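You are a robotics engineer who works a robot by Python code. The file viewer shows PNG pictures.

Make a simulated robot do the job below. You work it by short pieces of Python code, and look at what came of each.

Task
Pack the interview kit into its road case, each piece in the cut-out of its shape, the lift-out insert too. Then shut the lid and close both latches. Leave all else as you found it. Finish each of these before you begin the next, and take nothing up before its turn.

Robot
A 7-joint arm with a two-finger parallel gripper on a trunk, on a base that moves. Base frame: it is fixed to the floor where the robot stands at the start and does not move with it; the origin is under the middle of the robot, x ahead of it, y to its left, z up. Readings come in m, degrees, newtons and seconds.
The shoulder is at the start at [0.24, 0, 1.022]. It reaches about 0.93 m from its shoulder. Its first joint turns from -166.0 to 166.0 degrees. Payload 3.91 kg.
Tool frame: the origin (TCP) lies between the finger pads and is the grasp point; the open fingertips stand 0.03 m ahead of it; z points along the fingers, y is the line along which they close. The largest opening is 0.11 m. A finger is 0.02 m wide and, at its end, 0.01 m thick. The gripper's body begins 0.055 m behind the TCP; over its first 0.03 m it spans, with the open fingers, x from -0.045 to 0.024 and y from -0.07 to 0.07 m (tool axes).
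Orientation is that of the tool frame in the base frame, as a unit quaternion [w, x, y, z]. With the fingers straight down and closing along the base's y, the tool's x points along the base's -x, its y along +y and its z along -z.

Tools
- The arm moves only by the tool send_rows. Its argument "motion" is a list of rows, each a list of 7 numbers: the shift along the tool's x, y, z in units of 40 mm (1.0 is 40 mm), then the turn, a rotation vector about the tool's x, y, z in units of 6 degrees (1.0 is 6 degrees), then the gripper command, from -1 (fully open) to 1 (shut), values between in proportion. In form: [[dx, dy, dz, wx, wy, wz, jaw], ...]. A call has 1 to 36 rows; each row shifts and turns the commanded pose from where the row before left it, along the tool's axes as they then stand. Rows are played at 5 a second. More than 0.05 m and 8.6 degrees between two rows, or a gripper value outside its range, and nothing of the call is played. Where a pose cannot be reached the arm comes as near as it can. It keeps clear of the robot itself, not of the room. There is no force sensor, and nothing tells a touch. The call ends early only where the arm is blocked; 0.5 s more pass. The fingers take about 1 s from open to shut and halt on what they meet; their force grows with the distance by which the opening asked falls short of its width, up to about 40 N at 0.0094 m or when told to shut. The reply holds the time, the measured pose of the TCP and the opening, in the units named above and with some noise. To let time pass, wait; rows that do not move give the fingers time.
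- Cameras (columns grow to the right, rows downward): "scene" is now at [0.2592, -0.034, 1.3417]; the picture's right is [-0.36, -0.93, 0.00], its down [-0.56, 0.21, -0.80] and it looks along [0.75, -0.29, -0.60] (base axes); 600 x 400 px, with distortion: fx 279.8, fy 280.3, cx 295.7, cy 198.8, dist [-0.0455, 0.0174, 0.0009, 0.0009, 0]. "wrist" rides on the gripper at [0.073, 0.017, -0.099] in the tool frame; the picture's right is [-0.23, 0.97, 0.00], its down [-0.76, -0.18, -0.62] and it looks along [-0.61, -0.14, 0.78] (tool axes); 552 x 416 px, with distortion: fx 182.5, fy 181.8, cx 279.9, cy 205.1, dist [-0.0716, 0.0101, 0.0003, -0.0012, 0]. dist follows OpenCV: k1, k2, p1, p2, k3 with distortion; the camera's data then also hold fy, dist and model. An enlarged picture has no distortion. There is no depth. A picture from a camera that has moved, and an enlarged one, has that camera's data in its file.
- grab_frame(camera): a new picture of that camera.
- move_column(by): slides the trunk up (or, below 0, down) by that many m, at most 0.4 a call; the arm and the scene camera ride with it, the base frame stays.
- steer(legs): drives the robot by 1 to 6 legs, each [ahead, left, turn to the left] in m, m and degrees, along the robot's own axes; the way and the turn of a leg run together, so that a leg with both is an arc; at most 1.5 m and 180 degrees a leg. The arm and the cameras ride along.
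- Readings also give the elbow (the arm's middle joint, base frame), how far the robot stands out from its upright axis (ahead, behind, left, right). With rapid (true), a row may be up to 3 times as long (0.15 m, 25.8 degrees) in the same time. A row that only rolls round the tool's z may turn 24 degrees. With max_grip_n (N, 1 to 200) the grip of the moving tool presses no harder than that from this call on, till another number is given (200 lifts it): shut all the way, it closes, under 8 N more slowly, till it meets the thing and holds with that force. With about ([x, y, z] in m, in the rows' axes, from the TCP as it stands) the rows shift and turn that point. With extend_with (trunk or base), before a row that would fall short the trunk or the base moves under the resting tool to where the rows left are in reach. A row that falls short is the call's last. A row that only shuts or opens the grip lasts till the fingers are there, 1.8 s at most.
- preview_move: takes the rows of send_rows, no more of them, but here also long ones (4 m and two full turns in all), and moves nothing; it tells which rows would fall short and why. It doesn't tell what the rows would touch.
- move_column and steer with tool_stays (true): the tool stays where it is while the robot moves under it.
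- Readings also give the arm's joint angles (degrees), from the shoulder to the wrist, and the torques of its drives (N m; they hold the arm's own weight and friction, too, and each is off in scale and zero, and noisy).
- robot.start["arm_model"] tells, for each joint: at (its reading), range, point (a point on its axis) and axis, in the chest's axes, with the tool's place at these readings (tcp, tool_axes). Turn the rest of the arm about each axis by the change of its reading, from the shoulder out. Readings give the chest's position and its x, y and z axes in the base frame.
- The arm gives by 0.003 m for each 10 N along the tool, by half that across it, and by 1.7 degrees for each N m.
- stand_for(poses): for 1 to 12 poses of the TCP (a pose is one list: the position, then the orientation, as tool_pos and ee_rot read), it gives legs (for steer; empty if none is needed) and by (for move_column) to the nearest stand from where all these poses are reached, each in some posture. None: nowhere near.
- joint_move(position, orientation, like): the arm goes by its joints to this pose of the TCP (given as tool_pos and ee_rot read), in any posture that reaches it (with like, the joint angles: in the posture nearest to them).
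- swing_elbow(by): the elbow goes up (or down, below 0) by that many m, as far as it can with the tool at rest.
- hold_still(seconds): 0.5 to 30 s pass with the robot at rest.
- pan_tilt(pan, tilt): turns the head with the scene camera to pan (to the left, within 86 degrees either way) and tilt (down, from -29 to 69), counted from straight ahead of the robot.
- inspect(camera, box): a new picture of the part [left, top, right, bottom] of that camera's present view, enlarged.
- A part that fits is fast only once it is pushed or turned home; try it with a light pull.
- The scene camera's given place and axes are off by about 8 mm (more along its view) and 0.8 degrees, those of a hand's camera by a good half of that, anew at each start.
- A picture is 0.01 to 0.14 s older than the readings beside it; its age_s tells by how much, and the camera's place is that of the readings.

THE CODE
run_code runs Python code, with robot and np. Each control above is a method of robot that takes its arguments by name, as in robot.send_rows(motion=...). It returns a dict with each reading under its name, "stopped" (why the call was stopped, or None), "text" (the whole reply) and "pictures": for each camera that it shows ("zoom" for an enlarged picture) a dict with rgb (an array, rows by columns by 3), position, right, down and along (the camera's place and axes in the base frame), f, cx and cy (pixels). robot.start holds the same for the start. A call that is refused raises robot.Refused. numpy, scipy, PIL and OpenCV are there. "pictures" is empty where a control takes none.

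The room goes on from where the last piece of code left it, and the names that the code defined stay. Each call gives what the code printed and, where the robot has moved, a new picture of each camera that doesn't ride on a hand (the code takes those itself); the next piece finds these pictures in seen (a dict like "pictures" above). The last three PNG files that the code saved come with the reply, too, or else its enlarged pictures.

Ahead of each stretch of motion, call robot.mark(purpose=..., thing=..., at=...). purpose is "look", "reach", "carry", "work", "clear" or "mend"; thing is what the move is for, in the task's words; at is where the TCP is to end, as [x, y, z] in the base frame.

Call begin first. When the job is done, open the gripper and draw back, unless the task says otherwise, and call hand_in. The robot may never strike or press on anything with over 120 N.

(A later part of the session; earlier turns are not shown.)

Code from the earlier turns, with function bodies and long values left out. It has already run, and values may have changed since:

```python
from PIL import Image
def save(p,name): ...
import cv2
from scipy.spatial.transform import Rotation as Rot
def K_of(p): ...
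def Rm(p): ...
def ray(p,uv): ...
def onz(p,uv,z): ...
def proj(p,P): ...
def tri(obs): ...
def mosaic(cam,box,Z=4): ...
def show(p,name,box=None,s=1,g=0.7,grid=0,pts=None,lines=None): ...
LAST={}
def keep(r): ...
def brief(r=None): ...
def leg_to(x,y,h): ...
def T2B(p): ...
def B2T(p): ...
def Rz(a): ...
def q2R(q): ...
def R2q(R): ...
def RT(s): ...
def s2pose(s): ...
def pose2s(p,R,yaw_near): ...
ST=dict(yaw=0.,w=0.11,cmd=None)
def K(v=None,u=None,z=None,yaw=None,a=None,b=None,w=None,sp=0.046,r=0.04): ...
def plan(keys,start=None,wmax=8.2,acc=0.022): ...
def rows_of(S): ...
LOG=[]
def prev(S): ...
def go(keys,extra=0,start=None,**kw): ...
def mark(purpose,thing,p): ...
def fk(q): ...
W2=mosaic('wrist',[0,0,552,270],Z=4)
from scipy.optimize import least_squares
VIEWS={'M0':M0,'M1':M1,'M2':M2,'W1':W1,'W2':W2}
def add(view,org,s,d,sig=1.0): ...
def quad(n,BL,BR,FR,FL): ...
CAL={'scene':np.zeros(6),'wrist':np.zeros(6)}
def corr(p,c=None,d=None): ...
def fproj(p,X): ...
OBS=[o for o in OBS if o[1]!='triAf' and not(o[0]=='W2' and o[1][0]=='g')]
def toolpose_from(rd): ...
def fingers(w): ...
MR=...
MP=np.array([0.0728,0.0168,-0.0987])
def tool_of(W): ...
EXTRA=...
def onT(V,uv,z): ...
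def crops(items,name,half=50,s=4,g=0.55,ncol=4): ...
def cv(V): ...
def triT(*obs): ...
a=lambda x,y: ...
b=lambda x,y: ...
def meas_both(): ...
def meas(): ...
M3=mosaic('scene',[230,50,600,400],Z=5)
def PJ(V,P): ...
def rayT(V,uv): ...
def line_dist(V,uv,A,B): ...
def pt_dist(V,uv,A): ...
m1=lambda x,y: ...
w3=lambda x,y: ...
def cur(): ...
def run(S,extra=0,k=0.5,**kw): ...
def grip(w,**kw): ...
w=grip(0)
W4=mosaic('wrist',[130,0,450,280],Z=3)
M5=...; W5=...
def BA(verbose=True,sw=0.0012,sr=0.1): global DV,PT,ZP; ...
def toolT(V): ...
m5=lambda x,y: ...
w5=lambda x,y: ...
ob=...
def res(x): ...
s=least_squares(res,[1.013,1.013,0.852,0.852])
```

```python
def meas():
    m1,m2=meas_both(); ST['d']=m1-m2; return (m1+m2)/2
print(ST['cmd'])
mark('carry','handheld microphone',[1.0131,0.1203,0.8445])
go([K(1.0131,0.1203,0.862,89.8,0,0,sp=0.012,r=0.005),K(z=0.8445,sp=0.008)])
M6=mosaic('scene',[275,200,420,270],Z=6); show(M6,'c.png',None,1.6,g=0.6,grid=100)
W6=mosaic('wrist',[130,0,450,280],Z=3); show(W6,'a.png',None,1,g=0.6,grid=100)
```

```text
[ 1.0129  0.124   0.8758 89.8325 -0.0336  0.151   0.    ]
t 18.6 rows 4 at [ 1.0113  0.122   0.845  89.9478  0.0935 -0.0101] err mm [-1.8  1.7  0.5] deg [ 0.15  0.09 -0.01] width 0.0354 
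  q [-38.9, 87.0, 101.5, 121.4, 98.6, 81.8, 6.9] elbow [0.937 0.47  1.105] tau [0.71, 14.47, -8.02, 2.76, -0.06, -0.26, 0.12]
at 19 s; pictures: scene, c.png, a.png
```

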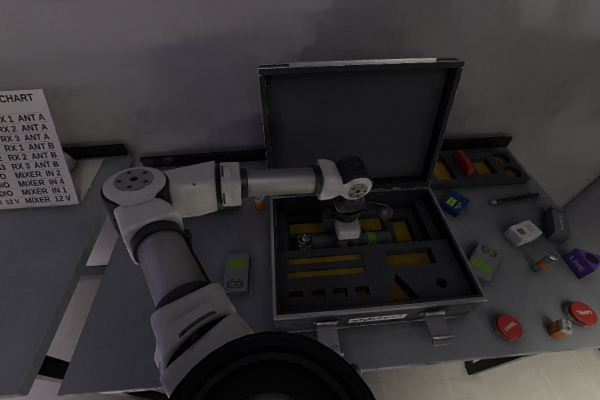

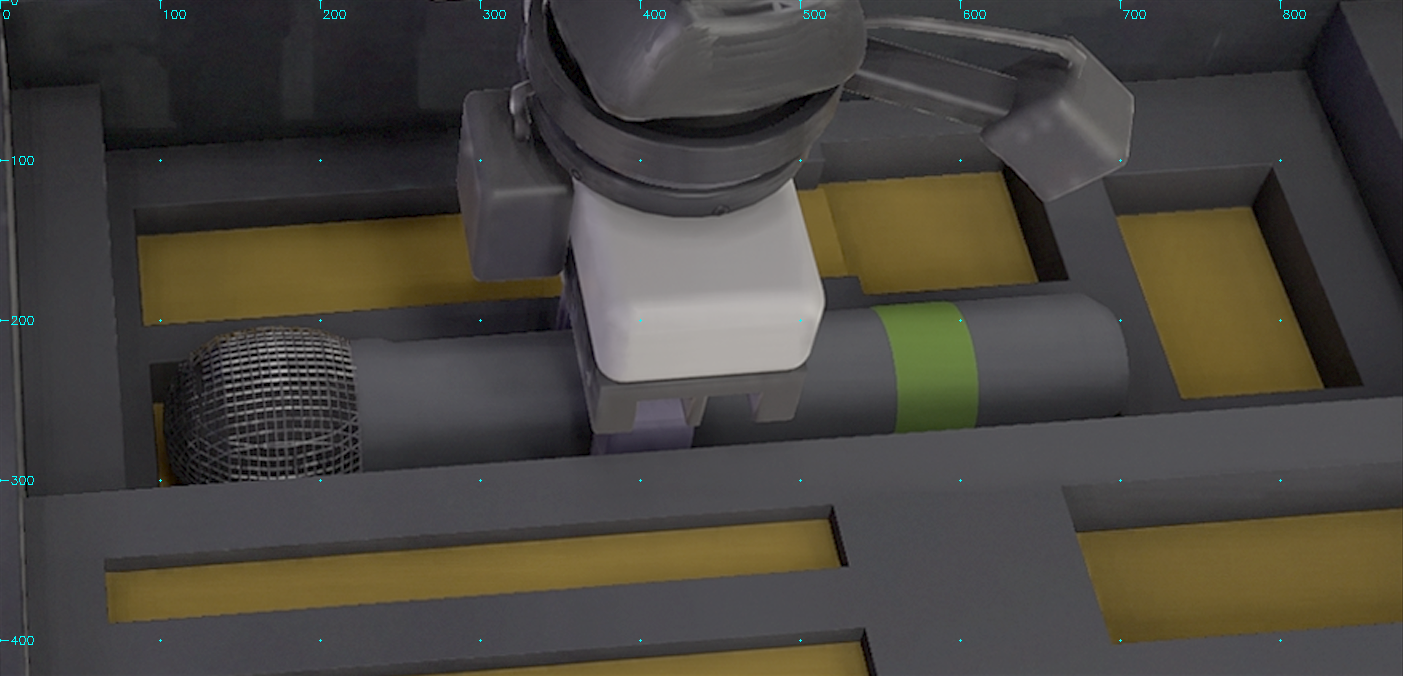

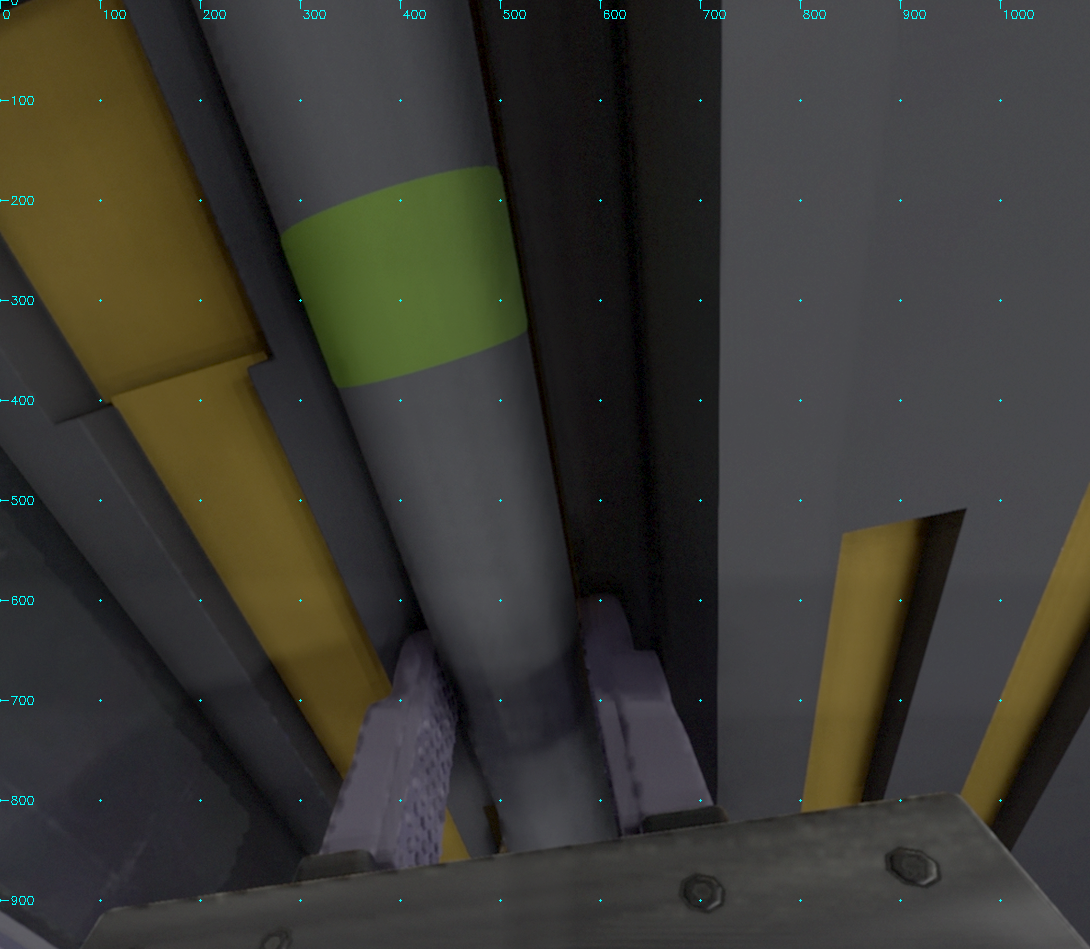

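```python
from scipy.ndimage import gaussian_filter,map_coordinates
# regular case model in the case's own frame
ed=[(n+a,n+b) for n in('F_ant1','F_ant2','F_plug') for a,b in(('BL','BR'),('FL','FR'))]+[('F_bat1BL','F_bat4BR'),('F_bat1FL','F_bat4FR'),('R_BL','R_BR'),('R_FL','R_FR')]
d=np.sum([PT[a]-PT[b] for a,b in ed],0); CANG=np.degrees(np.arctan2(-d[0],d[1])); print('case angle',CANG)
def rect(c,dv,du,ang=None):
    ang=CANG if ang is None else ang
    return np.array(c)+np.array([[dv/2,du/2,0],[dv/2,-du/2,0],[-dv/2,-du/2,0],[-dv/2,du/2,0],[dv/2,du/2,0]])@Rz(ang).T
POCK={}
for n in('F_ant1','F_ant2','F_bat1','F_bat2','F_bat3','F_bat4','F_plug','L_psu'):
    P=np.array([PT[n+k] for k in('BL','BR','FR','FL')]); c=P.mean(0); Q=(P-c)@Rz(CANG)
    POCK[n[2:]]=(c,(Q[0,0]+Q[1,0]-Q[2,0]-Q[3,0])/2,(Q[0,1]+Q[3,1]-Q[1,1]-Q[2,1])/2); print(n,c,np.round(POCK[n[2:]][1:],4))
EDG={k:rect(*v) for k,v in POCK.items()}
EDG['tri']=np.array([PT[k] for k in('F_triA','F_triFR','F_triFL','F_triA')])
EDG['rim']=np.array([PT[k] for k in('R_BL','R_BR','R_FR','R_FL','R_BL')])
EDG['step']=np.array([PT['F_stepR'],PT['F_stepR']+Rz(CANG)@[0,0.4,0]])
EDG['mB']=np.array([PT['L_mBnF'],PT['L_mBhFL'],PT['L_mBhFR'],PT['L_mBhBR'],PT['L_mBhBL']])
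EDG['mB2']=np.array([PT['L_mBnF'],PT['L_mBFL'],PT['L_mBBL'],PT['L_mBBL']+Rz(CANG)@[0,-0.196,0]])
def samples(edges,step=0.004):
    P=[];D=[]
    for L in edges:
        for a,b in zip(L[:-1],L[1:]):
            l=np.linalg.norm(b-a);n=max(1,int(l/step))
            for t in (np.arange(n)+.5)/n:
                if min(t,1-t)*l>0.0012: P.append(a+(b-a)*t);D.append((b-a)/l)
    return np.array(P),np.array(D)
def logim(p,sg=1.2): return np.stack([gaussian_filter(np.log(p['rgb'][...,c].astype(np.float32)+12),sg) for c in range(3)],-1)
def profile(I,uv,nrm,tan,offs):
    out=0
    for tt in(-3,-1.5,0,1.5,3):
        q=uv[:,None,:]+nrm[:,None,:]*offs[None,:,None]+tan[:,None,:]*tt
        out=out+np.stack([map_coordinates(I[...,c],[q[...,1],q[...,0]],order=1,mode='nearest') for c in range(3)],-1)
    g=np.gradient(out/5,offs,axis=1); return np.linalg.norm(g,axis=2)
def refine(name,V,keys=None,sp=0.0012,sr=0.1,draw=None,edges=None):
    VIEWS[name]=V; I=logim(V); P,D=samples(edges if edges is not None else [EDG[k] for k in (keys or EDG)]); PB,DB=T2B(P),T2B(D); H,W=I.shape[:2]
    if V['cam']=='scene': sp,sr=0.0006,0.06
    d=np.zeros(6); c=corr(V); dep=(PB-c['position'])@c['along']; uv=fproj(c,PB)
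    ok=(dep>0.03)&(uv[:,0]>15)&(uv[:,1]>15)&(uv[:,0]<W-15)&(uv[:,1]<H-15); PB,DB,dep=PB[ok],DB[ok],dep[ok]
    for it,rng in enumerate((0.003,0.002,0.001,0.0007)):
        c=corr(V,d=d); uv=fproj(c,PB); tan=fproj(c,PB+DB*1e-3)-uv; tan/=np.linalg.norm(tan,axis=1)[:,None]; nrm=np.c_[-tan[:,1],tan[:,0]]
        lim=np.maximum(rng*V['f']/dep,2); offs=np.arange(-np.ceil(lim.max())-1,np.ceil(lim.max())+1.01,0.5)
        g=profile(I,uv,nrm,tan,offs); pk=np.zeros_like(g,bool); pk[:,1:-1]=(g[:,1:-1]>=g[:,:-2])&(g[:,1:-1]>g[:,2:])
        sc=np.where(pk&(np.abs(offs)[None]<lim[:,None])&(g>0.02),np.minimum(g,0.06)*np.exp(-0.5*(offs[None]/lim[:,None]*1.5)**2),0)
        j=sc.argmax(1); good=sc.max(1)>0; ii=np.arange(len(j)); j=j.clip(1,len(offs)-2)
        den=g[ii,j-1]-2*g[ii,j]+g[ii,j+1]; o=offs[j]+0.5*np.clip(0.5*(g[ii,j-1]-g[ii,j+1])/np.where(den<-1e-9,den,-1),-1,1)
        tg=uv+nrm*o[:,None]
        f=lambda x:np.r_[((fproj(corr(V,d=x),PB[good])-tg[good])*nrm[good]).sum(1)/1.5,x/np.array([sp]*3+[sr]*3)]
        s=least_squares(f,d,loss='cauchy',f_scale=1.0,x_scale=[1e-3]*3+[.1]*3); d=s.x
    DV[name]=d; e=s.fun[:-6]*1.5
    print(name,'edges',good.sum(),'of',len(good),'med px',np.median(np.abs(e)).round(2),'d',d.round(4))
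    if draw: show(V,draw,None,min(1,1400/W),g=0.55,lines=[PJ(name,dens(L)) for L in (edges if edges is not None else [EDG[k] for k in (keys or EDG)])])
    return d
def dens(L): return np.array(L)
refine('W6',W6,draw='a.png'); print(toolT('W6'),ST['m'],ST['d'])
refine('W5b',W5); print(toolT('W5b'),toolT('W5'))
refine('W2b',W2); print(toolT('W2b'),toolT('W2'))
refine('M6',M6,draw='b.png')
```

```text
case angle -0.16714873625103036
F_ant1 [0.9471 0.1705 0.8628] [0.0161 0.1726]
F_ant2 [0.9153 0.1706 0.8627] [0.0161 0.1725]
F_bat1 [0.8677 0.2407 0.8628] [0.0195 0.0291]
F_bat2 [0.8675 0.1948 0.8628] [0.0196 0.0289]
F_bat3 [0.8674 0.1488 0.8628] [0.0197 0.0289]
F_bat4 [0.8673 0.1029 0.8628] [0.0196 0.0291]
F_plug [ 0.9347 -0.024   0.8628] [0.0403 0.1067]
L_psu [ 1.0413 -0.0543  0.8133] [0.0729 0.0491]
W6 edges 177 of 270 med px 1.0 d [-0.0021  0.001  -0.0005  0.2091  0.3229  0.2265]
[ 1.0125  0.1212  0.8452 89.986  -0.0164  0.4807] [ 1.0113  0.122   0.845  89.9478  0.0935 -0.0101] [ 0.0005  0.0013  0.0011 -0.0278 -0.0049 -0.119 ]
W5b edges 421 of 544 med px 0.58 d [-0.0007 -0.0002  0.0006  0.1134 -0.0785 -0.0331]
[ 1.0128  0.1241  0.8759 89.8416 -0.1965  0.2885] [ 1.0129  0.1239  0.8758 89.781  -0.1299  0.2823]
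W2b edges 886 of 1052 med px 0.26 d [ 0.0006  0.0005 -0.001   0.0452  0.0277  0.0485]
[ 0.9023  0.0303  1.0289 34.7934 -0.0863 -0.0815] [ 0.9022  0.0301  1.0289 34.816  -0.0358 -0.1317]
M6 edges 403 of 449 med px 0.32 d [-0.      0.0001 -0.0002 -0.0011 -0.0028 -0.0208]
at 19 s; pictures: a.png, b.png
```

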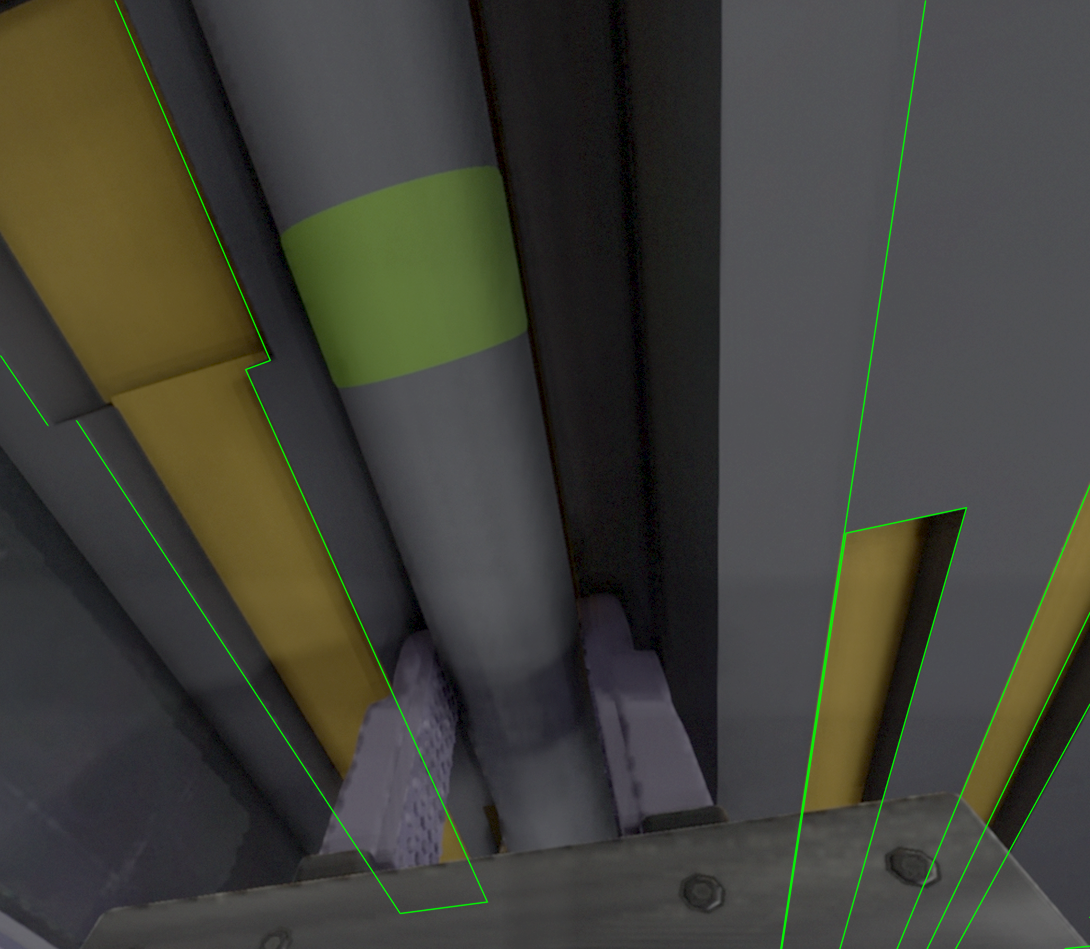

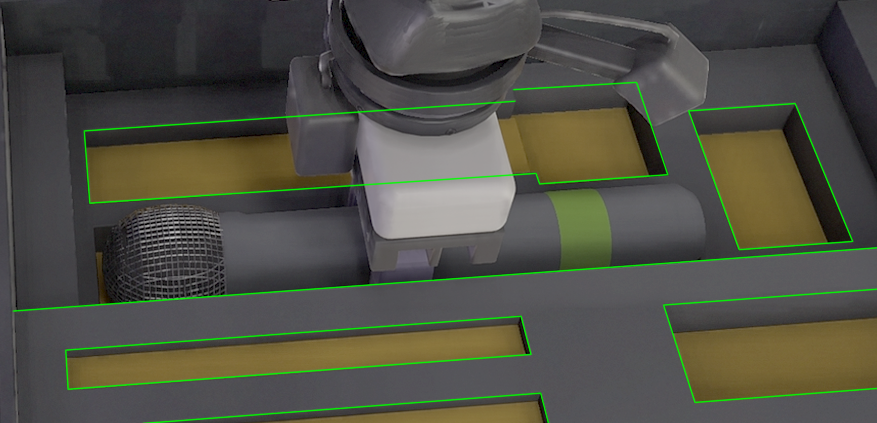

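```python
def dens(L):
    L=np.array(L); return np.vstack([np.linspace(a,b,12) for a,b in zip(L[:-1],L[1:])])
def PJ(V,P):
    c=cv(V); X=T2B(np.array(P,float))
    if X.ndim==2:
        k=(X-c['position'])@c['along']>0.02
        X=X[k] if k.sum()>1 else np.array([c['position']+c['along']*.01-c['right']]*2)
    return fproj(c,X)
obB=[m1(940,114),m1(946,254),m1(420,139),m1(420,283),w3(474,343),w3(510,403),w3(575,313),w3(599,375),w3(404,220),w3(560,490)]
s=least_squares(lambda x:[(line_dist(V,q,np.array([x[0],.386,.7955]),np.array([x[1],.636,.8025]))-0.018)*1000 for V,q in obB],[1.185,1.185]); print(s.x,s.fun.round(1)); vB=s.x.mean()
print('tailA',onT('M1',m1(1203,402)[1],0.7955),'tailB',onT('M1',m1(1110,177)[1],0.7955))
mark('clear','handheld microphone',[1.013,0.121,0.95])
grip(0.045)
mark('reach','second handheld microphone',[vB,0.517,0.8228])
go([K(z=0.875,sp=0.03,r=0),K(z=0.96,r=0.05),K(1.04,0.43,0.96,w=0.058,r=0.08),K(vB,0.517,0.92,90,1.7,0,r=0.04),K(z=0.85,r=0.01),K(z=0.8228,sp=0.015)])
M7=mosaic('scene',[275,200,420,270],Z=6); show(M7,'a.png',None,1.6,g=0.6,grid=100)
W7=mosaic('wrist',[130,0,450,280],Z=3); show(W7,'b.png',None,.8,g=0.6,grid=100)
S=plan([K(None,None,0.89,r=0.03),K(1.12,0.49,0.96,110,0,r=0.06),K(0.985,0.40,0.965,175,r=0.08),K(0.975,0.14,0.965,255,r=0.06),K(1.064,0.108,0.95,269.8,0,-5,r=0.03),K(1.069,None,0.88,sp=0.03)]); prev(S)
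```

```text
[1.1841 1.184 ] [-0.1 -0.1  0.1  0.3  0.  -0.3  0.1 -1.  -0.4 -0.2]
tailA [1.1108 0.3605 0.7955] tailB [1.1837 0.3867 0.7955]
grip: t 19.3 width 0.0451 at [ 1.0133  0.1208  0.8464 89.4966  0.0578 -0.0312] 
t 23.5 rows 18 at [ 1.1862  0.5161  0.8208 89.8915  1.5831  0.192 ] err mm [ 2.1 -0.9 -2. ] deg [-0.11 -0.12  0.19] width 0.0576 
  q [-61.5, 82.6, 97.3, 75.8, 97.0, 81.7, 75.0] elbow [0.836 0.568 1.083] tau [0.82, 20.17, -8.57, 1.7, -0.09, 0.03, -0.01]
27 rows: every row is in reach
at 24 s; pictures: scene, a.png, b.png
```

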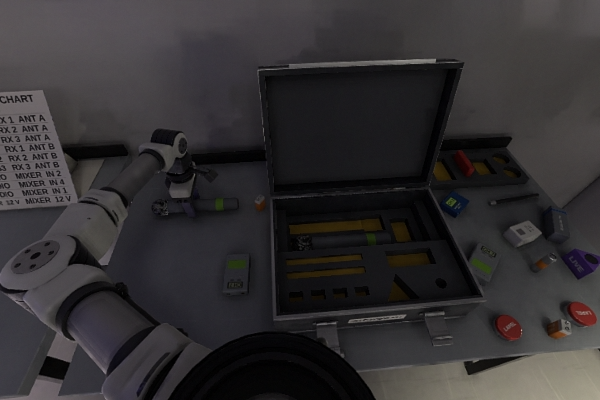

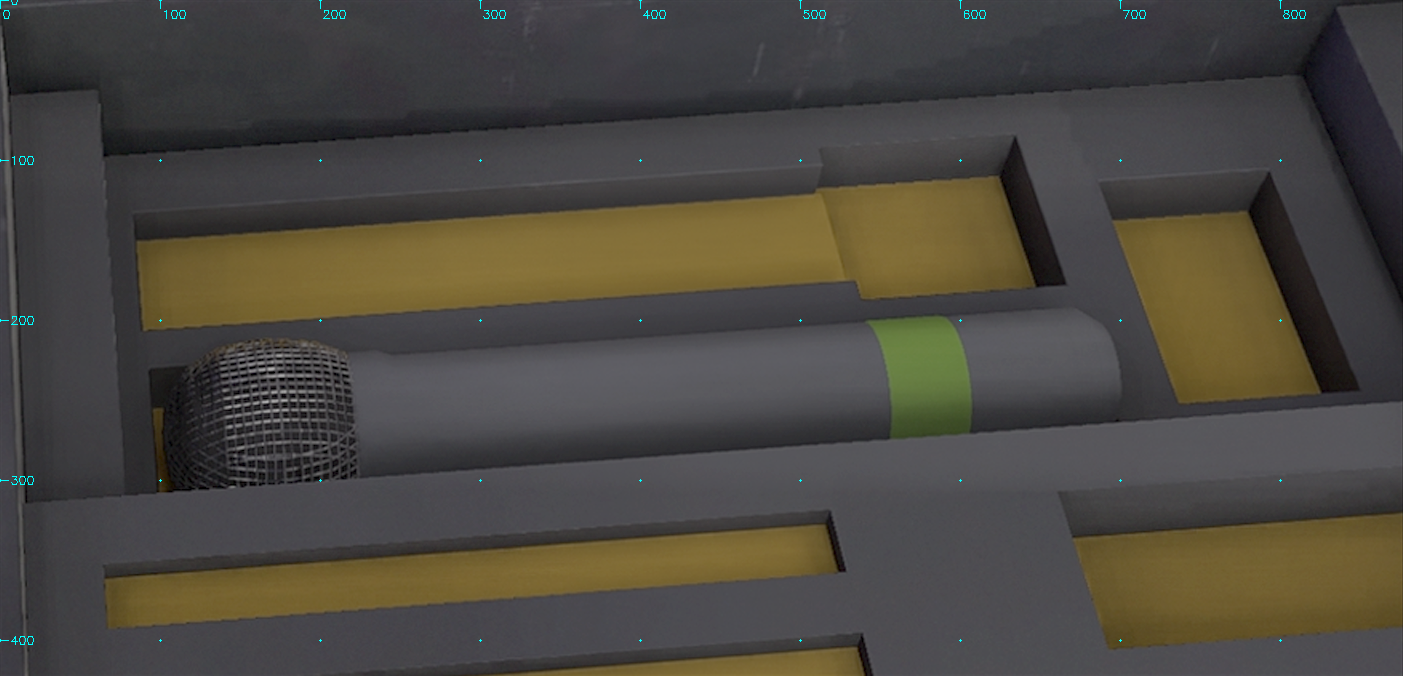

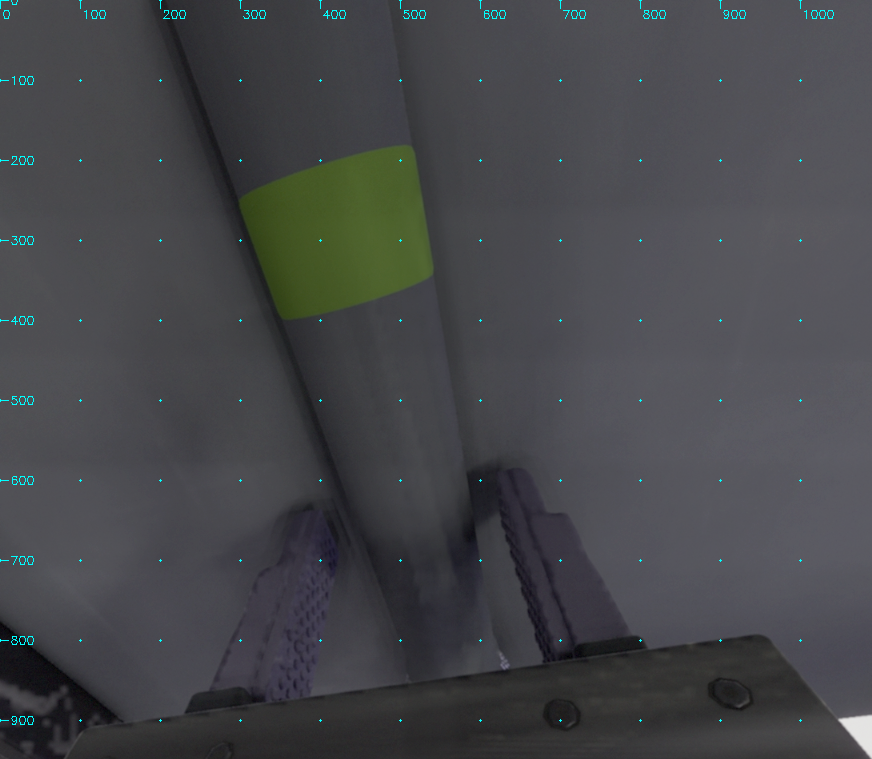

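```python
def nudge(dv=0,du=0,dz=0,dyaw=0,da=0,db=0,w=None,sp=0.01,k=0,extra=0,**kw):
    c=cur(); return run(plan([K(c[0]+dv,c[1]+du,c[2]+dz,c[3]+dyaw,c[4]+da,c[5]+db,w,sp=sp)]),extra=extra,k=k,**kw)
nudge(-0.002,0,0.002,w=0.04)
w=grip(0); G=ST['m'].copy()
W8=mosaic('wrist',[130,0,450,280],Z=3); show(W8,'a.png',None,.8,g=0.6,grid=100)
if abs(w-0.035)<0.003:
    mark('carry','second handheld microphone',[1.069,0.110,0.846])
    go([K(None,None,0.89,r=0.03),K(1.12,0.49,0.96,110,0,r=0.06),K(0.985,0.40,0.965,175,r=0.08),K(0.975,0.14,0.965,255,r=0.06),K(1.064,0.110,0.95,269.8,0,-5,r=0.03),K(1.069,None,0.872,sp=0.03)])
    W9=mosaic('wrist',[0,0,552,280],Z=3); refine('W9',W9,draw='b.png'); print(toolT('W9'))
    M9=mosaic('scene',[275,190,420,270],Z=6); VIEWS['M9']=M9; show(M9,'c.png',None,1.6,g=0.6,grid=100)
```

```text
t 24.3 rows 1 at [ 1.1851  0.5154  0.8228 89.962   1.6168  0.1646] err mm [ 2.  -1.1 -1. ] deg [ 0.02 -0.02  0.07] width 0.0397 
  q [-61.8, 82.7, 97.3, 76.3, 97.0, 81.8, 74.8] elbow [0.831 0.57  1.087] tau [0.71, 19.96, -8.61, 1.78, -0.19, 0.04, -0.01]
grip: t 25.1 width 0.0356 at [ 1.1851  0.5154  0.8228 89.9646  1.6139  0.1588] 
t 31.3 rows 28 at [  1.0678   0.1097   0.8724 269.0269   0.0268  -5.0389] err mm [-1.2 -0.3  0.4] deg [-0.77  0.03 -0.04] width 0.0356 
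  q [-34.2, 97.1, 103.1, 114.7, 94.1, 74.3, -169.7] elbow [0.948 0.448 1.169] tau [0.3, 16.57, -9.67, 1.5, 0.06, -0.06, -0.08]
W9 edges 302 of 457 med px 0.48 d [-0.0006 -0.0012 -0.0003  0.0491  0.0502  0.0285]
[  1.0684   0.1106   0.8719 269.116    0.0372  -5.1703]
at 31 s; pictures: scene, a.png, b.png, c.png
```

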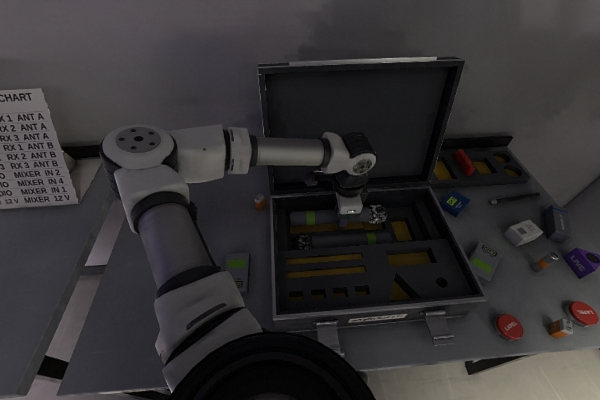

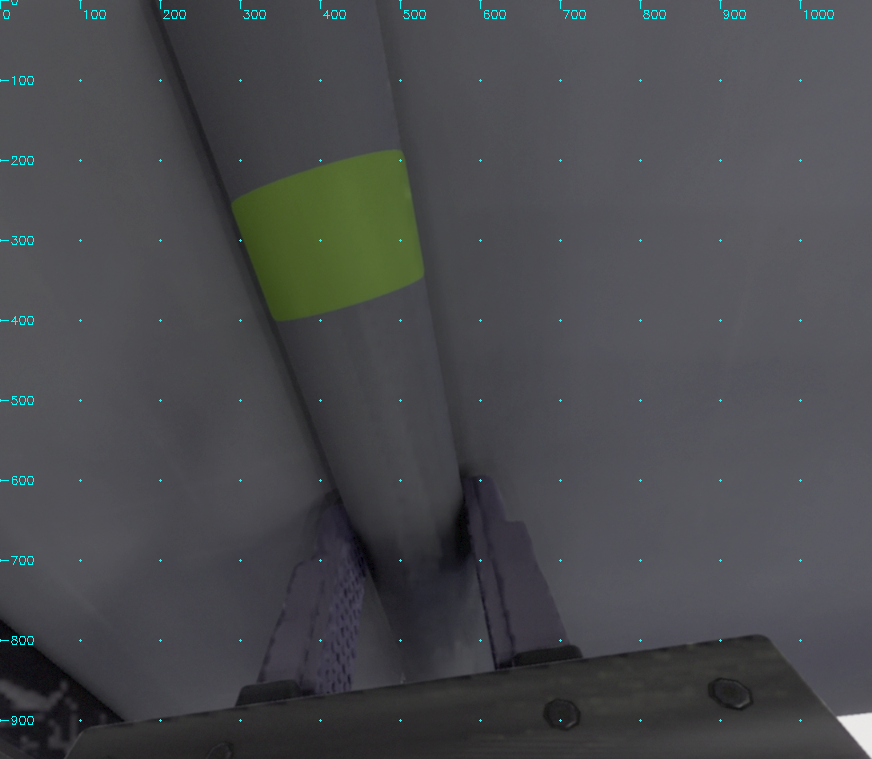

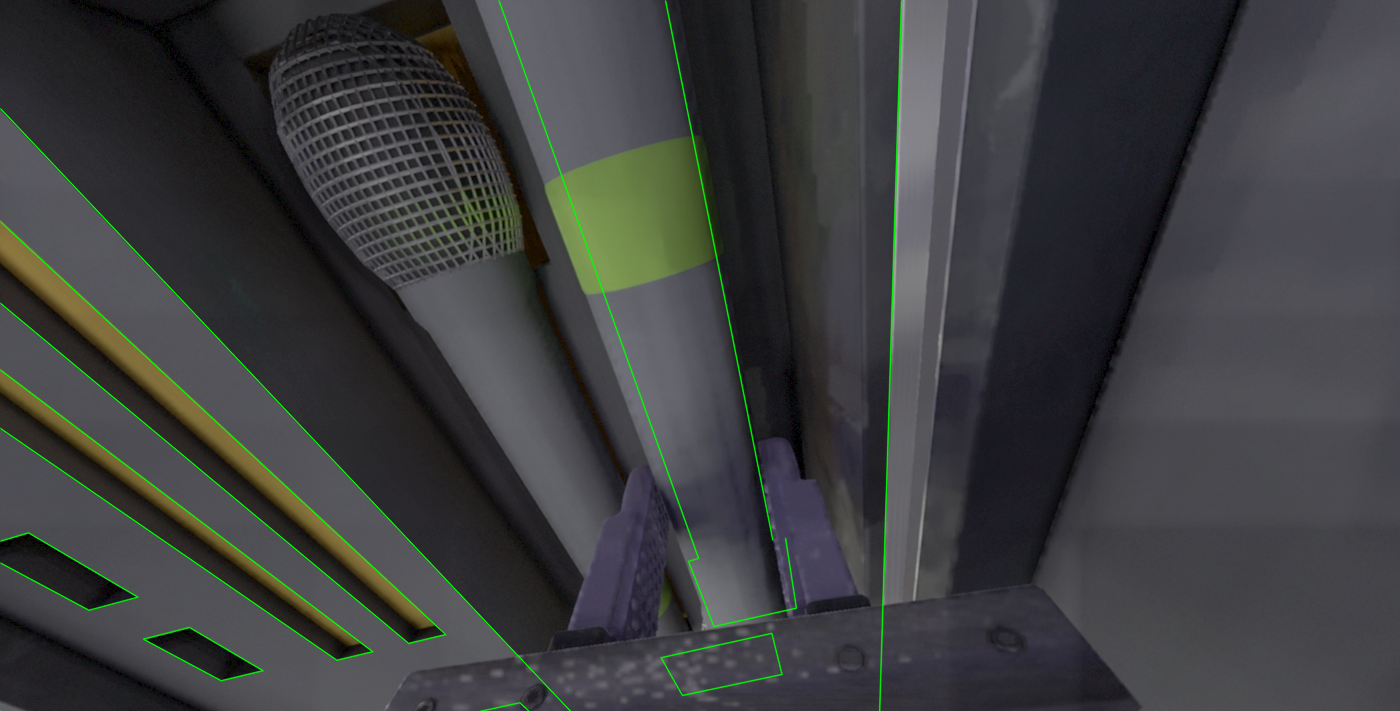

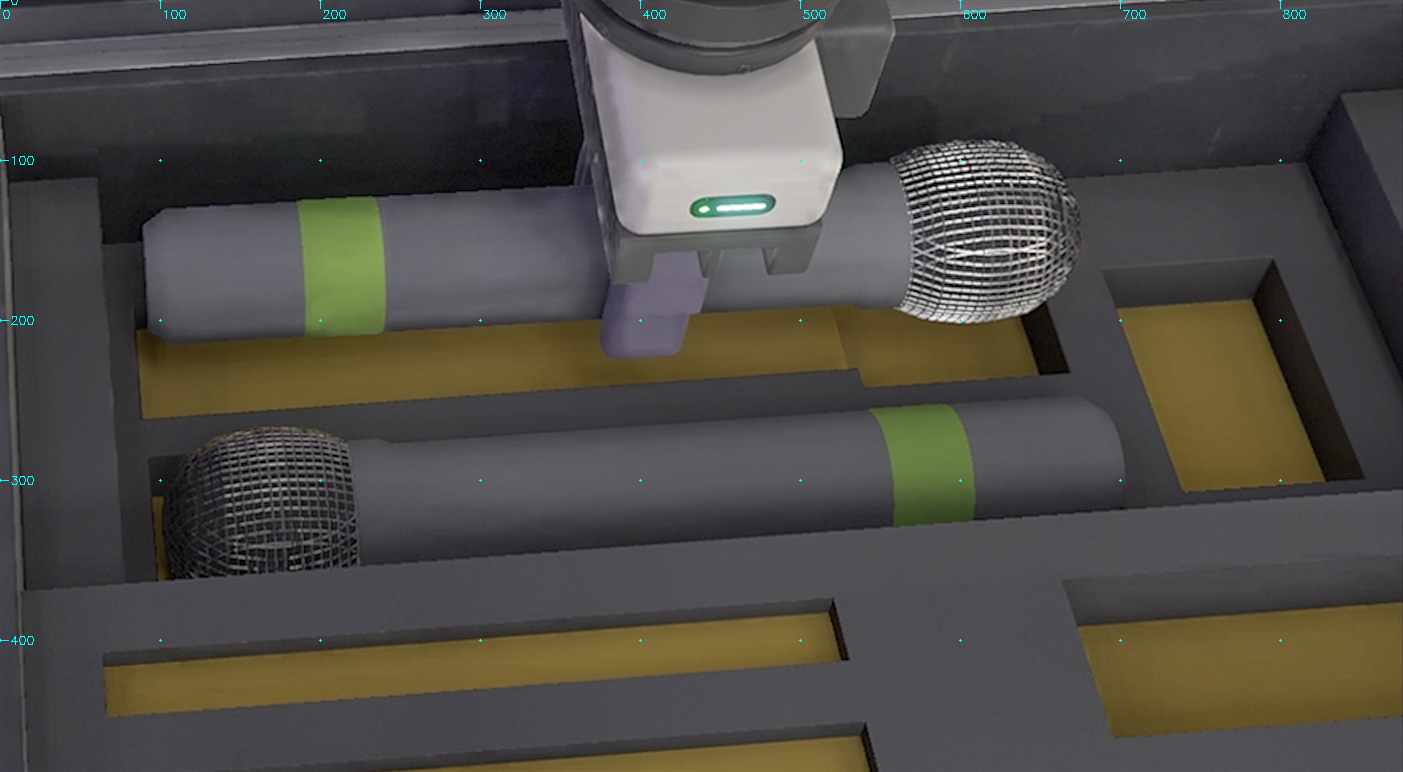

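```python
refine('M9',M9)
m9=lambda x,y:('M9',np.array([x,y])/1.6); sw=1400/W9['rgb'].shape[1]; w9=lambda x,y:('W9',np.array([x,y])/sw)
ob=[m9(299,201),m9(307,336),m9(374,197),m9(384,333),m9(560,187),m9(560,322),m9(860,165),m9(800,308),w9(545,185),w9(584,293),w9(703,138),w9(718,258),w9(445,0)]
s=least_squares(lambda x:[(line_dist(V,q,np.array([x[0],0,x[2]]),np.array([x[1],.24,x[2]]))-0.018)*1000 for V,q in ob],[1.07,1.07,0.85]); print(s.x,s.fun.round(1))
print('tail',onT('M9',m9(144,235)[1],0.86),onT('M9',m9(147,300)[1],0.855))
hs=[m9(975,140),m9(970,324),m9(1081,235),m9(1050,165),m9(1055,292)]
s=least_squares(lambda x:[(pt_dist(V,q,np.r_[x[:2],0.8495])-x[2])*1000 for V,q in hs],[1.07,0.015,0.0245]); print('head',s.x,s.fun.round(1))
for n in('L_mBBL','L_mBFL','L_mBhBR','L_mBhFR','L_mBhBL','L_mBhFL'): print(n,PT[n])
print(onT('M7',np.array([[134,213],[143,331],[1016,136],[1067,286],[861,300],[818,148],[856,281],[821,164]])/1.6,0.8133) if refine('M7',M7) is not None else 0)
print(ST['cmd'])
```

```text
M9 edges 450 of 503 med px 0.31 d [-0.     -0.     -0.0001 -0.0112  0.0104 -0.0128]
[1.0691 1.0708 0.8502] [ 0.3 -0.5  0.1  0.1 -0.5  0.2  0.2  0.8 -1.7 -1.2  1.1 -0.5  3.1]
tail [1.0783 0.2389 0.86  ] [1.0609 0.2394 0.855 ]
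head [1.0677 0.0148 0.0247] [-0.2  0.2  0.3  0.1 -0.5]
L_mBBL [1.0905 0.2425 0.8133]
L_mBFL [1.052  0.2426 0.8133]
L_mBhBR [ 1.0957 -0.011   0.8133]
L_mBhFR [ 1.0448 -0.0107  0.8133]
L_mBhBL [1.0965 0.046  0.8133]
L_mBhFL [1.0449 0.0463 0.8133]
M7 edges 444 of 444 med px 0.32 d [ 0.     -0.0001 -0.     -0.0147 -0.002  -0.0124]
[[ 1.0908  0.2423  0.8133]
 [ 1.0514  0.2424  0.8133]
 [ 1.0956 -0.0113  0.8133]
 [ 1.044  -0.011   0.8133]
 [ 1.0444  0.0462  0.8133]
 [ 1.0964  0.0461  0.8133]
 [ 1.0506  0.0461  0.8133]
 [ 1.0907  0.0465  0.8133]]
[  1.0684   0.1098   0.8722 269.4134   0.0134  -5.0195   0.    ]
at 31 s; pictures: none, as the robot has not moved
```

```python
c=cur(); go([K(c[0]+0.0008,c[1]+0.0013,0.860,269.8,sp=0.012,r=0.004),K(z=0.8467,sp=0.008)],k=0)
W10=mosaic('wrist',[130,0,450,280],Z=3); show(W10,'a.png',None,.8,g=0.6,grid=100)
M10=mosaic('scene',[275,190,420,270],Z=6); show(M10,'c.png',None,1.6,g=0.6,grid=100)
```

```text
t 32.2 rows 3 at [  1.0696   0.1108   0.8481 269.5368   0.1938  -4.9665] err mm [ 0.4 -0.3  1.4] deg [-0.26  0.18  0.05] width 0.0356 
  q [-33.6, 95.2, 105.7, 113.6, 96.5, 72.9, -170.3] elbow [0.952 0.443 1.156] tau [2.12, 13.86, -7.77, 2.09, -0.02, -0.51, -0.14]
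at 32 s; pictures: scene, a.png, c.png
```

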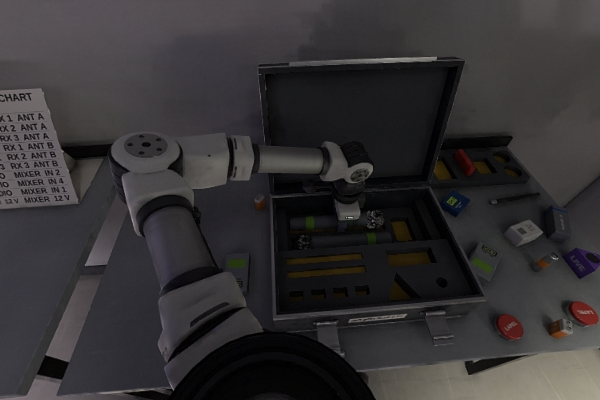

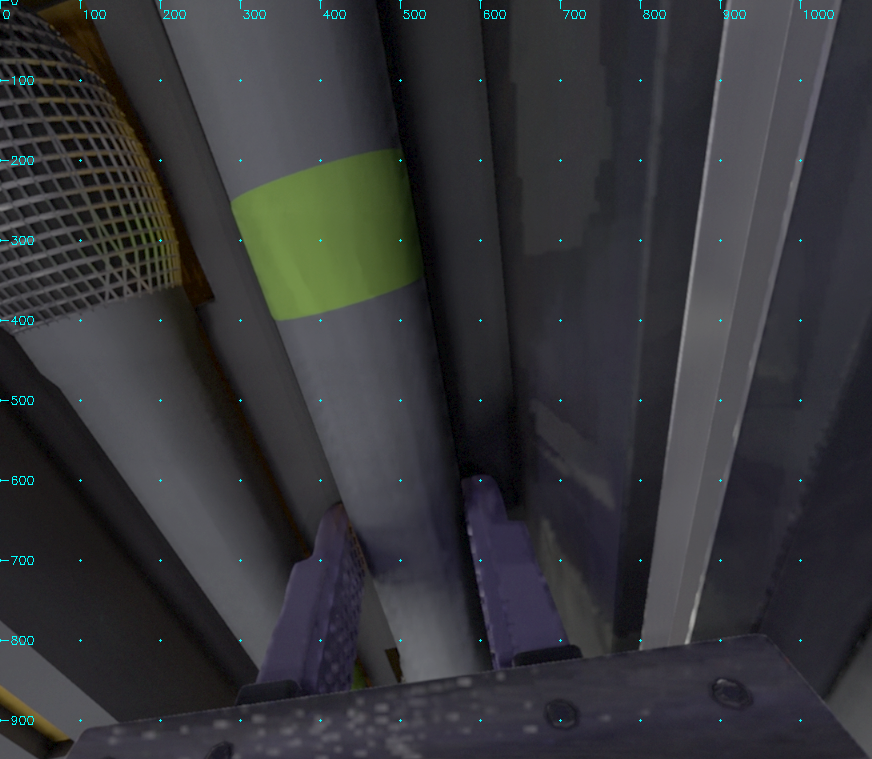

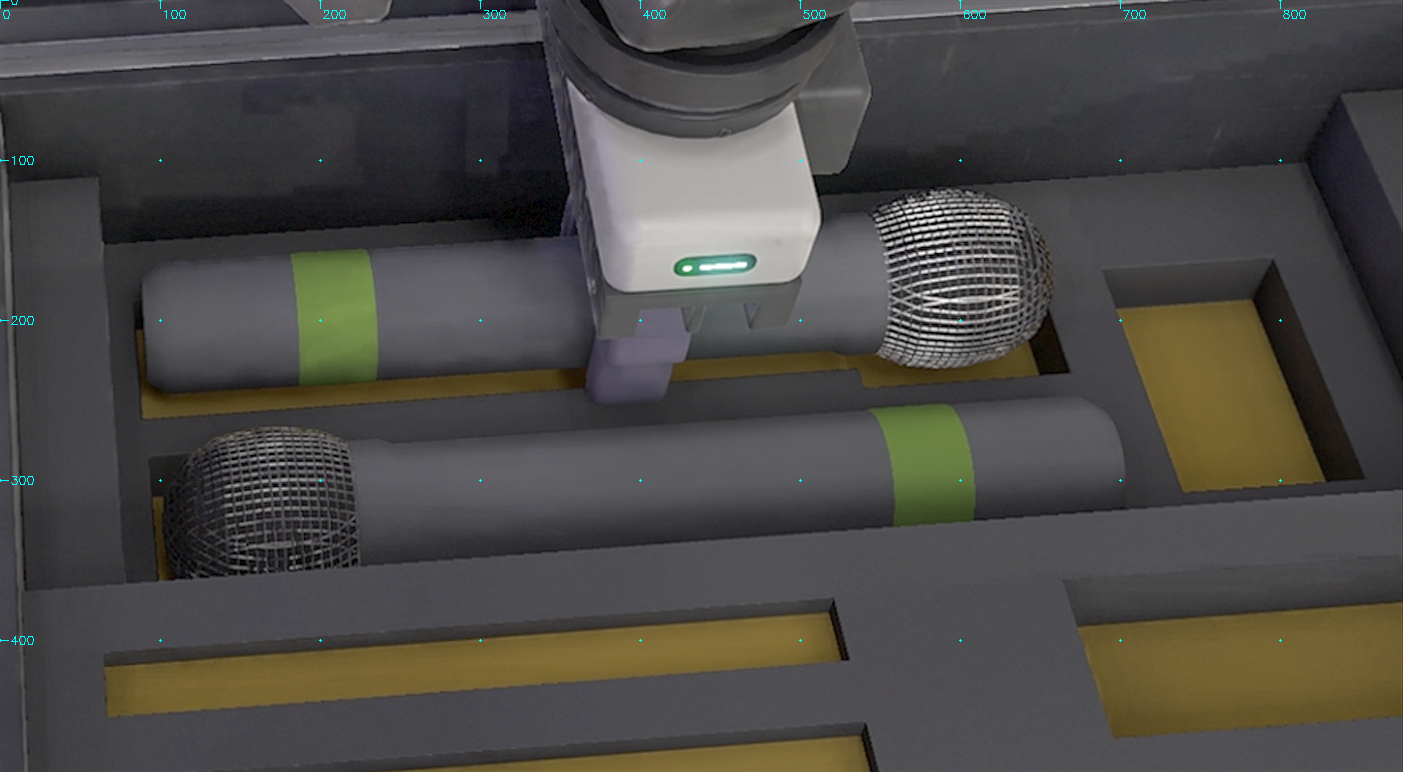

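```python
MB=mosaic('scene',[235,180,290,230],Z=6); VIEWS['MB']=MB; DV['MB']=np.zeros(6); show(MB,'a.png',None,3.5,g=0.65,grid=50)
for n,q in (('bat1',(365,1040)),('bat2',(577,1023)),('bat3',(787,1006)),('bat4',(995,990))):
    o,d=rayT('M2',np.array([860,740])+np.array(q)/2); P=PT['F_'+n+'BR']; t=((P-o)[:2]@d[:2])/(d[:2]@d[:2]); print(n,'floor',o+t*d)
def floorz(V,uv,P):
    o,d=rayT(V,uv); t=((P-o)[:2]@d[:2])/(d[:2]@d[:2]); return o+t*d
print('psu',floorz('M3',np.array([700,800])+np.array([637,289])/3.5,PT['L_psuBR']),'plug',PT['plugBRf'])
print('ant',floorz('M2',np.array([860,740])+np.array([946,617])/2,PT['F_ant1BR']),floorz('M0',np.array([880,600])+np.array([991,425])/2.2,PT['F_ant1BR']))
print('tri',floorz('M2',np.array([860,740])+np.array([1278,887])/2,PT['F_triA']),floorz('M0',np.array([880,600])+np.array([1240,608])/2.2,PT['F_triA']))
```

```text
bat1 floor [0.8773 0.2263 0.834 ]
bat2 floor [0.8771 0.18   0.834 ]
bat3 floor [0.8769 0.134  0.8342]
bat4 floor [0.8767 0.088  0.8338]
psu [ 1.0774 -0.0791  0.7931] plug [ 0.955  -0.0776  0.839 ]
ant [0.9551 0.0845 0.8573] [0.9548 0.0851 0.8566]
tri [0.8963 0.0176 0.8295] [0.8996 0.0209 0.8316]
at 32 s; pictures: a.png
```

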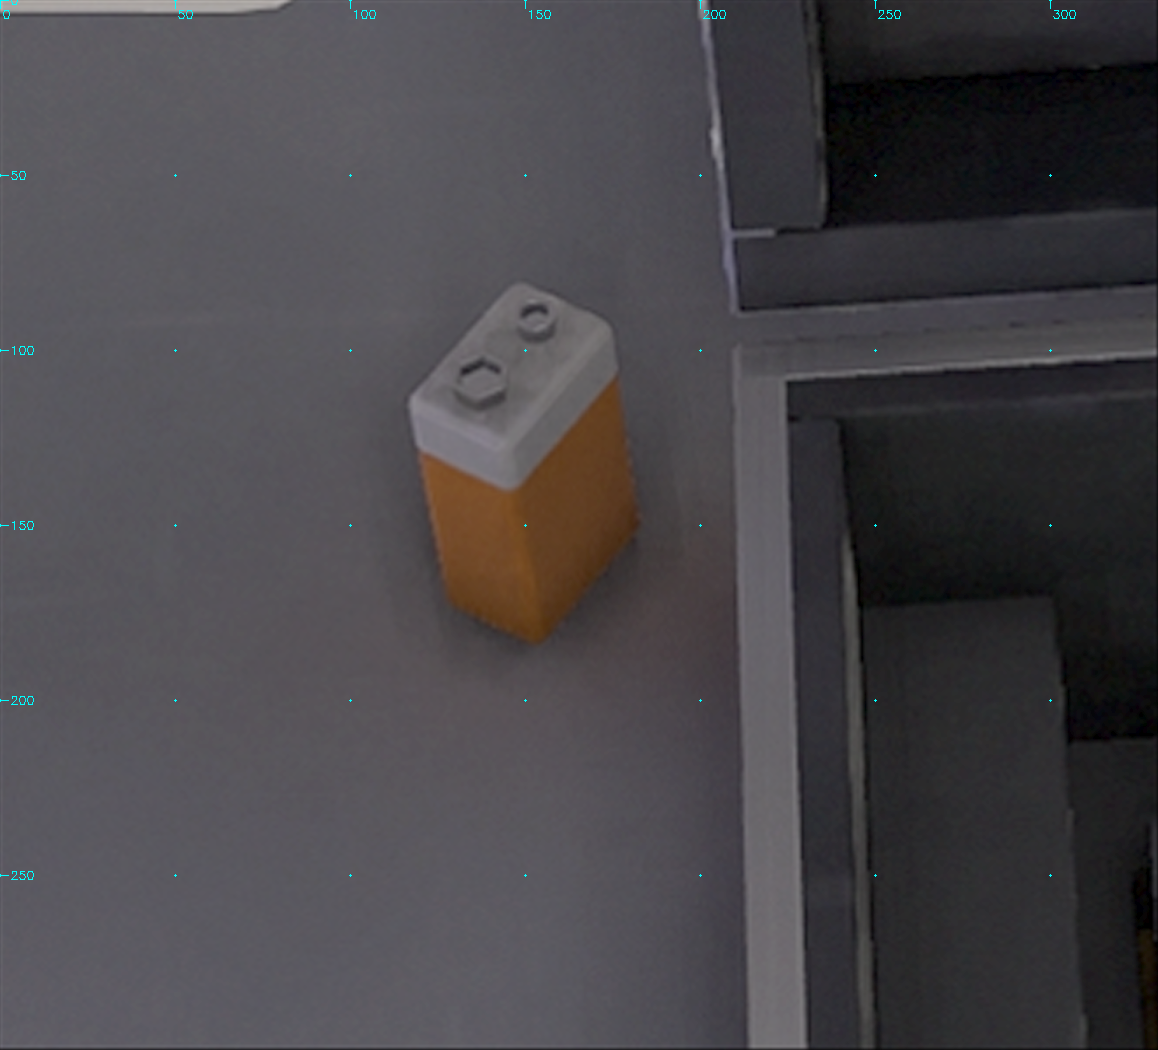

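```python
from scipy.spatial import ConvexHull
def verts(o):
    r=o.get('r',0.002)
    if o['t']=='box': V=np.array([[sx*(o['L']/2-r),sy*(o['W']/2-r),z] for sx in(1,-1) for sy in(1,-1) for z in(r,o['H']-r)])
    elif o['t']=='cyl':
        a=np.linspace(0,2*np.pi,32,endpoint=False); V=np.array([[(o['L']/2-r)*np.cos(t),(o['L']/2-r)*np.sin(t),z] for t in a for z in(r,o['H']-r)])
    elif o['t']=='rod':
        a=np.linspace(0,2*np.pi,24,endpoint=False); V=np.array([[x,(o['W']/2-r)*np.cos(t),o['W']/2+(o['W']/2-r)*np.sin(t)] for t in a for x in(o['L']/2-r,r-o['L']/2)])
    elif o['t']=='tri':
        R=o['L']/np.sqrt(3)-2*r; V=np.array([[R*np.cos(t),R*np.sin(t),z] for t in np.radians([0,120,240]) for z in(r,o['H']-r)])
    return V@oR(o).T+[o['v'],o['u'],o['z']]
def oR(o): return Rot.from_rotvec([o.get('a',0),o.get('b',0),0],degrees=True).as_matrix()@Rz(o['yaw'])
def sdist(V3,org,d,r):
    e1=np.cross(d,[0.3,0.5,0.1]);e1/=np.linalg.norm(e1);e2=np.cross(d,e1); Q=(V3-org)@np.c_[e1,e2]
    idx=cv2.convexHull((Q*1000).astype(np.float32),returnPoints=False).ravel(); A=Q[idx];B=np.roll(A,-1,0);E=B-A
    t=np.clip(-(A*E).sum(1)/np.maximum((E*E).sum(1),1e-14),0,1); dist=np.linalg.norm(A+E*t[:,None],axis=1).min()
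    cr=E[:,0]*(-A[:,1])-E[:,1]*(-A[:,0]); inside=(cr>0).all() or (cr<0).all()
    return (-dist if inside else dist)-r
SPH=np.random.RandomState(0).randn(150,3);SPH/=np.linalg.norm(SPH,axis=1)[:,None]
def sil(V,o):
    P=(verts(o)[:,None]+SPH[None]*o.get('r',0.002)).reshape(-1,3); uv=PJ(V,P); h=uv[cv2.convexHull(uv.astype(np.float32),returnPoints=False).ravel()]; return np.vstack([h,h[:1]])
def fit_obj(o,ob,free,pri=None,pts=(),verbose=True):
    rays=[rayT(V,q) for V,q in ob]; prs=[(rayT(V,q),np.array(l) if not callable(l) else l) for V,q,l in pts]; sc=np.array([10. if k in('yaw','a','b') else .01 for k in free]); x0=np.array([o[k] for k in free],float); pri=pri or {}
    def res(x):
        oo={**o,**dict(zip(free,x))}; V3=verts(oo); e=[sdist(V3,a,d,oo.get('r',0.002))*1000/0.3 for a,d in rays]
        for (a,d),l in prs:
            X=oR(oo)@np.array(l(oo) if callable(l) else l)+[oo['v'],oo['u'],oo['z']]; e+=list(np.cross(X-a,d)*1000/0.3)
        return np.r_[e,[(oo[k]-m)/s for k,(m,s) in pri.items()],(x-x0)/sc/10]
    s=least_squares(res,x0,x_scale=sc,loss='soft_l1',f_scale=1.5,diff_step=None); o={**o,**dict(zip(free,s.x))}
    if verbose:
        sd=np.sqrt(np.diag(np.linalg.pinv(s.jac.T@s.jac))); e=s.fun[:len(rays)+3*len(prs)]*0.3
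        print({k:(round(float(o[k]),4),round(float(d),4)) for k,d in zip(free,sd)},'n',len(e),'med mm',np.median(np.abs(e)).round(2),'max',np.abs(e).max().round(1))
    return o
def auto_ob(V,o,rng=0.0015,step=0.002,thr=0.015,mask=None):
    p=VIEWS[V]; h=sil(V,o); c=cv(V); dep=(T2B([o['v'],o['u'],o['z']])-c['position'])@c['along']; pxm=p['f']/dep
    l,t=np.maximum(h.min(0)-40,0).astype(int); r,b=(h.max(0)+40).astype(int); sub=p['rgb'][t:b,l:r]
    if sub.size==0: return []
    I=logim({'rgb':sub}); L=np.r_[0,np.cumsum(np.linalg.norm(np.diff(h,axis=0),axis=1))]; ss=np.arange(0,L[-1],step*pxm)
    f=lambda s:np.c_[np.interp(s%L[-1],L,h[:,0]),np.interp(s%L[-1],L,h[:,1])]
    uv=f(ss); tan=f(ss+2)-f(ss-2); tan/=np.linalg.norm(tan,axis=1)[:,None]; nrm=np.c_[-tan[:,1],tan[:,0]]; lim=max(2.5,rng*pxm); offs=np.arange(-np.ceil(lim)-1,np.ceil(lim)+1.01,0.25)
    g=profile(I,uv-[l,t],nrm,tan,offs); pk=np.zeros_like(g,bool); pk[:,1:-1]=(g[:,1:-1]>=g[:,:-2])&(g[:,1:-1]>g[:,2:])
    sc=np.where(pk&(np.abs(offs)[None]<lim)&(g>thr),g*np.exp(-0.5*(offs[None]/lim)**2),0); j=sc.argmax(1); H,W=p['rgb'].shape[:2]
    q=uv+nrm*offs[j][:,None]; ok=(sc.max(1)>0)&(q[:,0]>5)&(q[:,1]>5)&(q[:,0]<W-5)&(q[:,1]<H-5)
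    if mask is not None: ok&=np.array([mask(x) for x in q])
    return [(V,x) for x in q[ok]]
def auto_fit(o,views,free,pri=None,pts=(),rngs=(0.003,0.0015,0.001),**kw):
    for i,rg in enumerate(rngs):
        ob=sum([auto_ob(V,o,rg,**kw) for V in views],[]); o=fit_obj(o,ob,free,pri,pts,verbose=i==len(rngs)-1)
    return o
def draw(items,name,size=480,g=0.6,ncol=3,pad=0.25):
    ims=[]
    for V,o in items:
        os_=o if isinstance(o,list) else [o]; hs=[sil(V,x) for x in os_]; h=np.vstack(hs); c=(h.min(0)+h.max(0))/2; half=int((h.max(0)-h.min(0)).max()*(0.5+pad))+2; x,y=int(c[0]),int(c[1])
        show(VIEWS[V],'tmp_.jpg',[x-half,y-half,x+half,y+half],size/(2*half),g=g,lines=hs,grid=50 if half>70 else 20); im=cv2.resize(np.array(Image.open('tmp_.jpg')),(size,size)); cv2.putText(im,f"{V} org {x-half},{y-half} s {size/(2*half):.3f}",(60,size-8),0,0.5,(255,255,0),1); ims.append(im)
    ncol=min(ncol,len(ims))
    while len(ims)%ncol: ims.append(np.zeros_like(ims[0]))
    Image.fromarray(np.vstack([np.hstack(ims[i:i+ncol]) for i in range(0,len(ims),ncol)])).save(name)
ZT=0.7776
OBJ={}
o=dict(t='box',v=1.165,u=0.325,z=ZT,yaw=-30,L=0.0265,W=0.0175,H=0.046,r=0.0015)
ob=[('MB',np.array(q)/3.5) for q in[(440,362),(490,305),(560,293),(595,311),(620,380),(634,490),(610,560),(565,618),(500,629),(465,612),(432,520),(414,430)]]
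o=fit_obj(o,ob,['v','u','yaw','L','W','H'])
o=auto_fit(o,['MB','M1','M5'],['v','u','yaw','L','W','H']); OBJ['bat1']=o
print(onT('MB',np.array([[481,380],[535,317]])/3.5,ZT+0.0485))
draw([('MB',o),('M1',o),('M0',o)],'a.png')
```

```text
{'v': (1.1762, 0.0003), 'u': (0.3216, 0.0001), 'yaw': (-34.2145, 1.5619), 'L': (0.0263, 0.0004), 'W': (0.0164, 0.0004), 'H': (0.0456, 0.0007)} n 12 med mm 0.09 max 0.2
{'v': (1.1762, 0.0001), 'u': (0.3216, 0.0), 'yaw': (-35.2992, 0.3857), 'L': (0.0256, 0.0001), 'W': (0.0163, 0.0001), 'H': (0.0449, 0.0002)} n 197 med mm 0.16 max 0.6
[[1.1697 0.3251 0.8261]
 [1.1803 0.3179 0.8261]]
at 32 s; pictures: a.png
```

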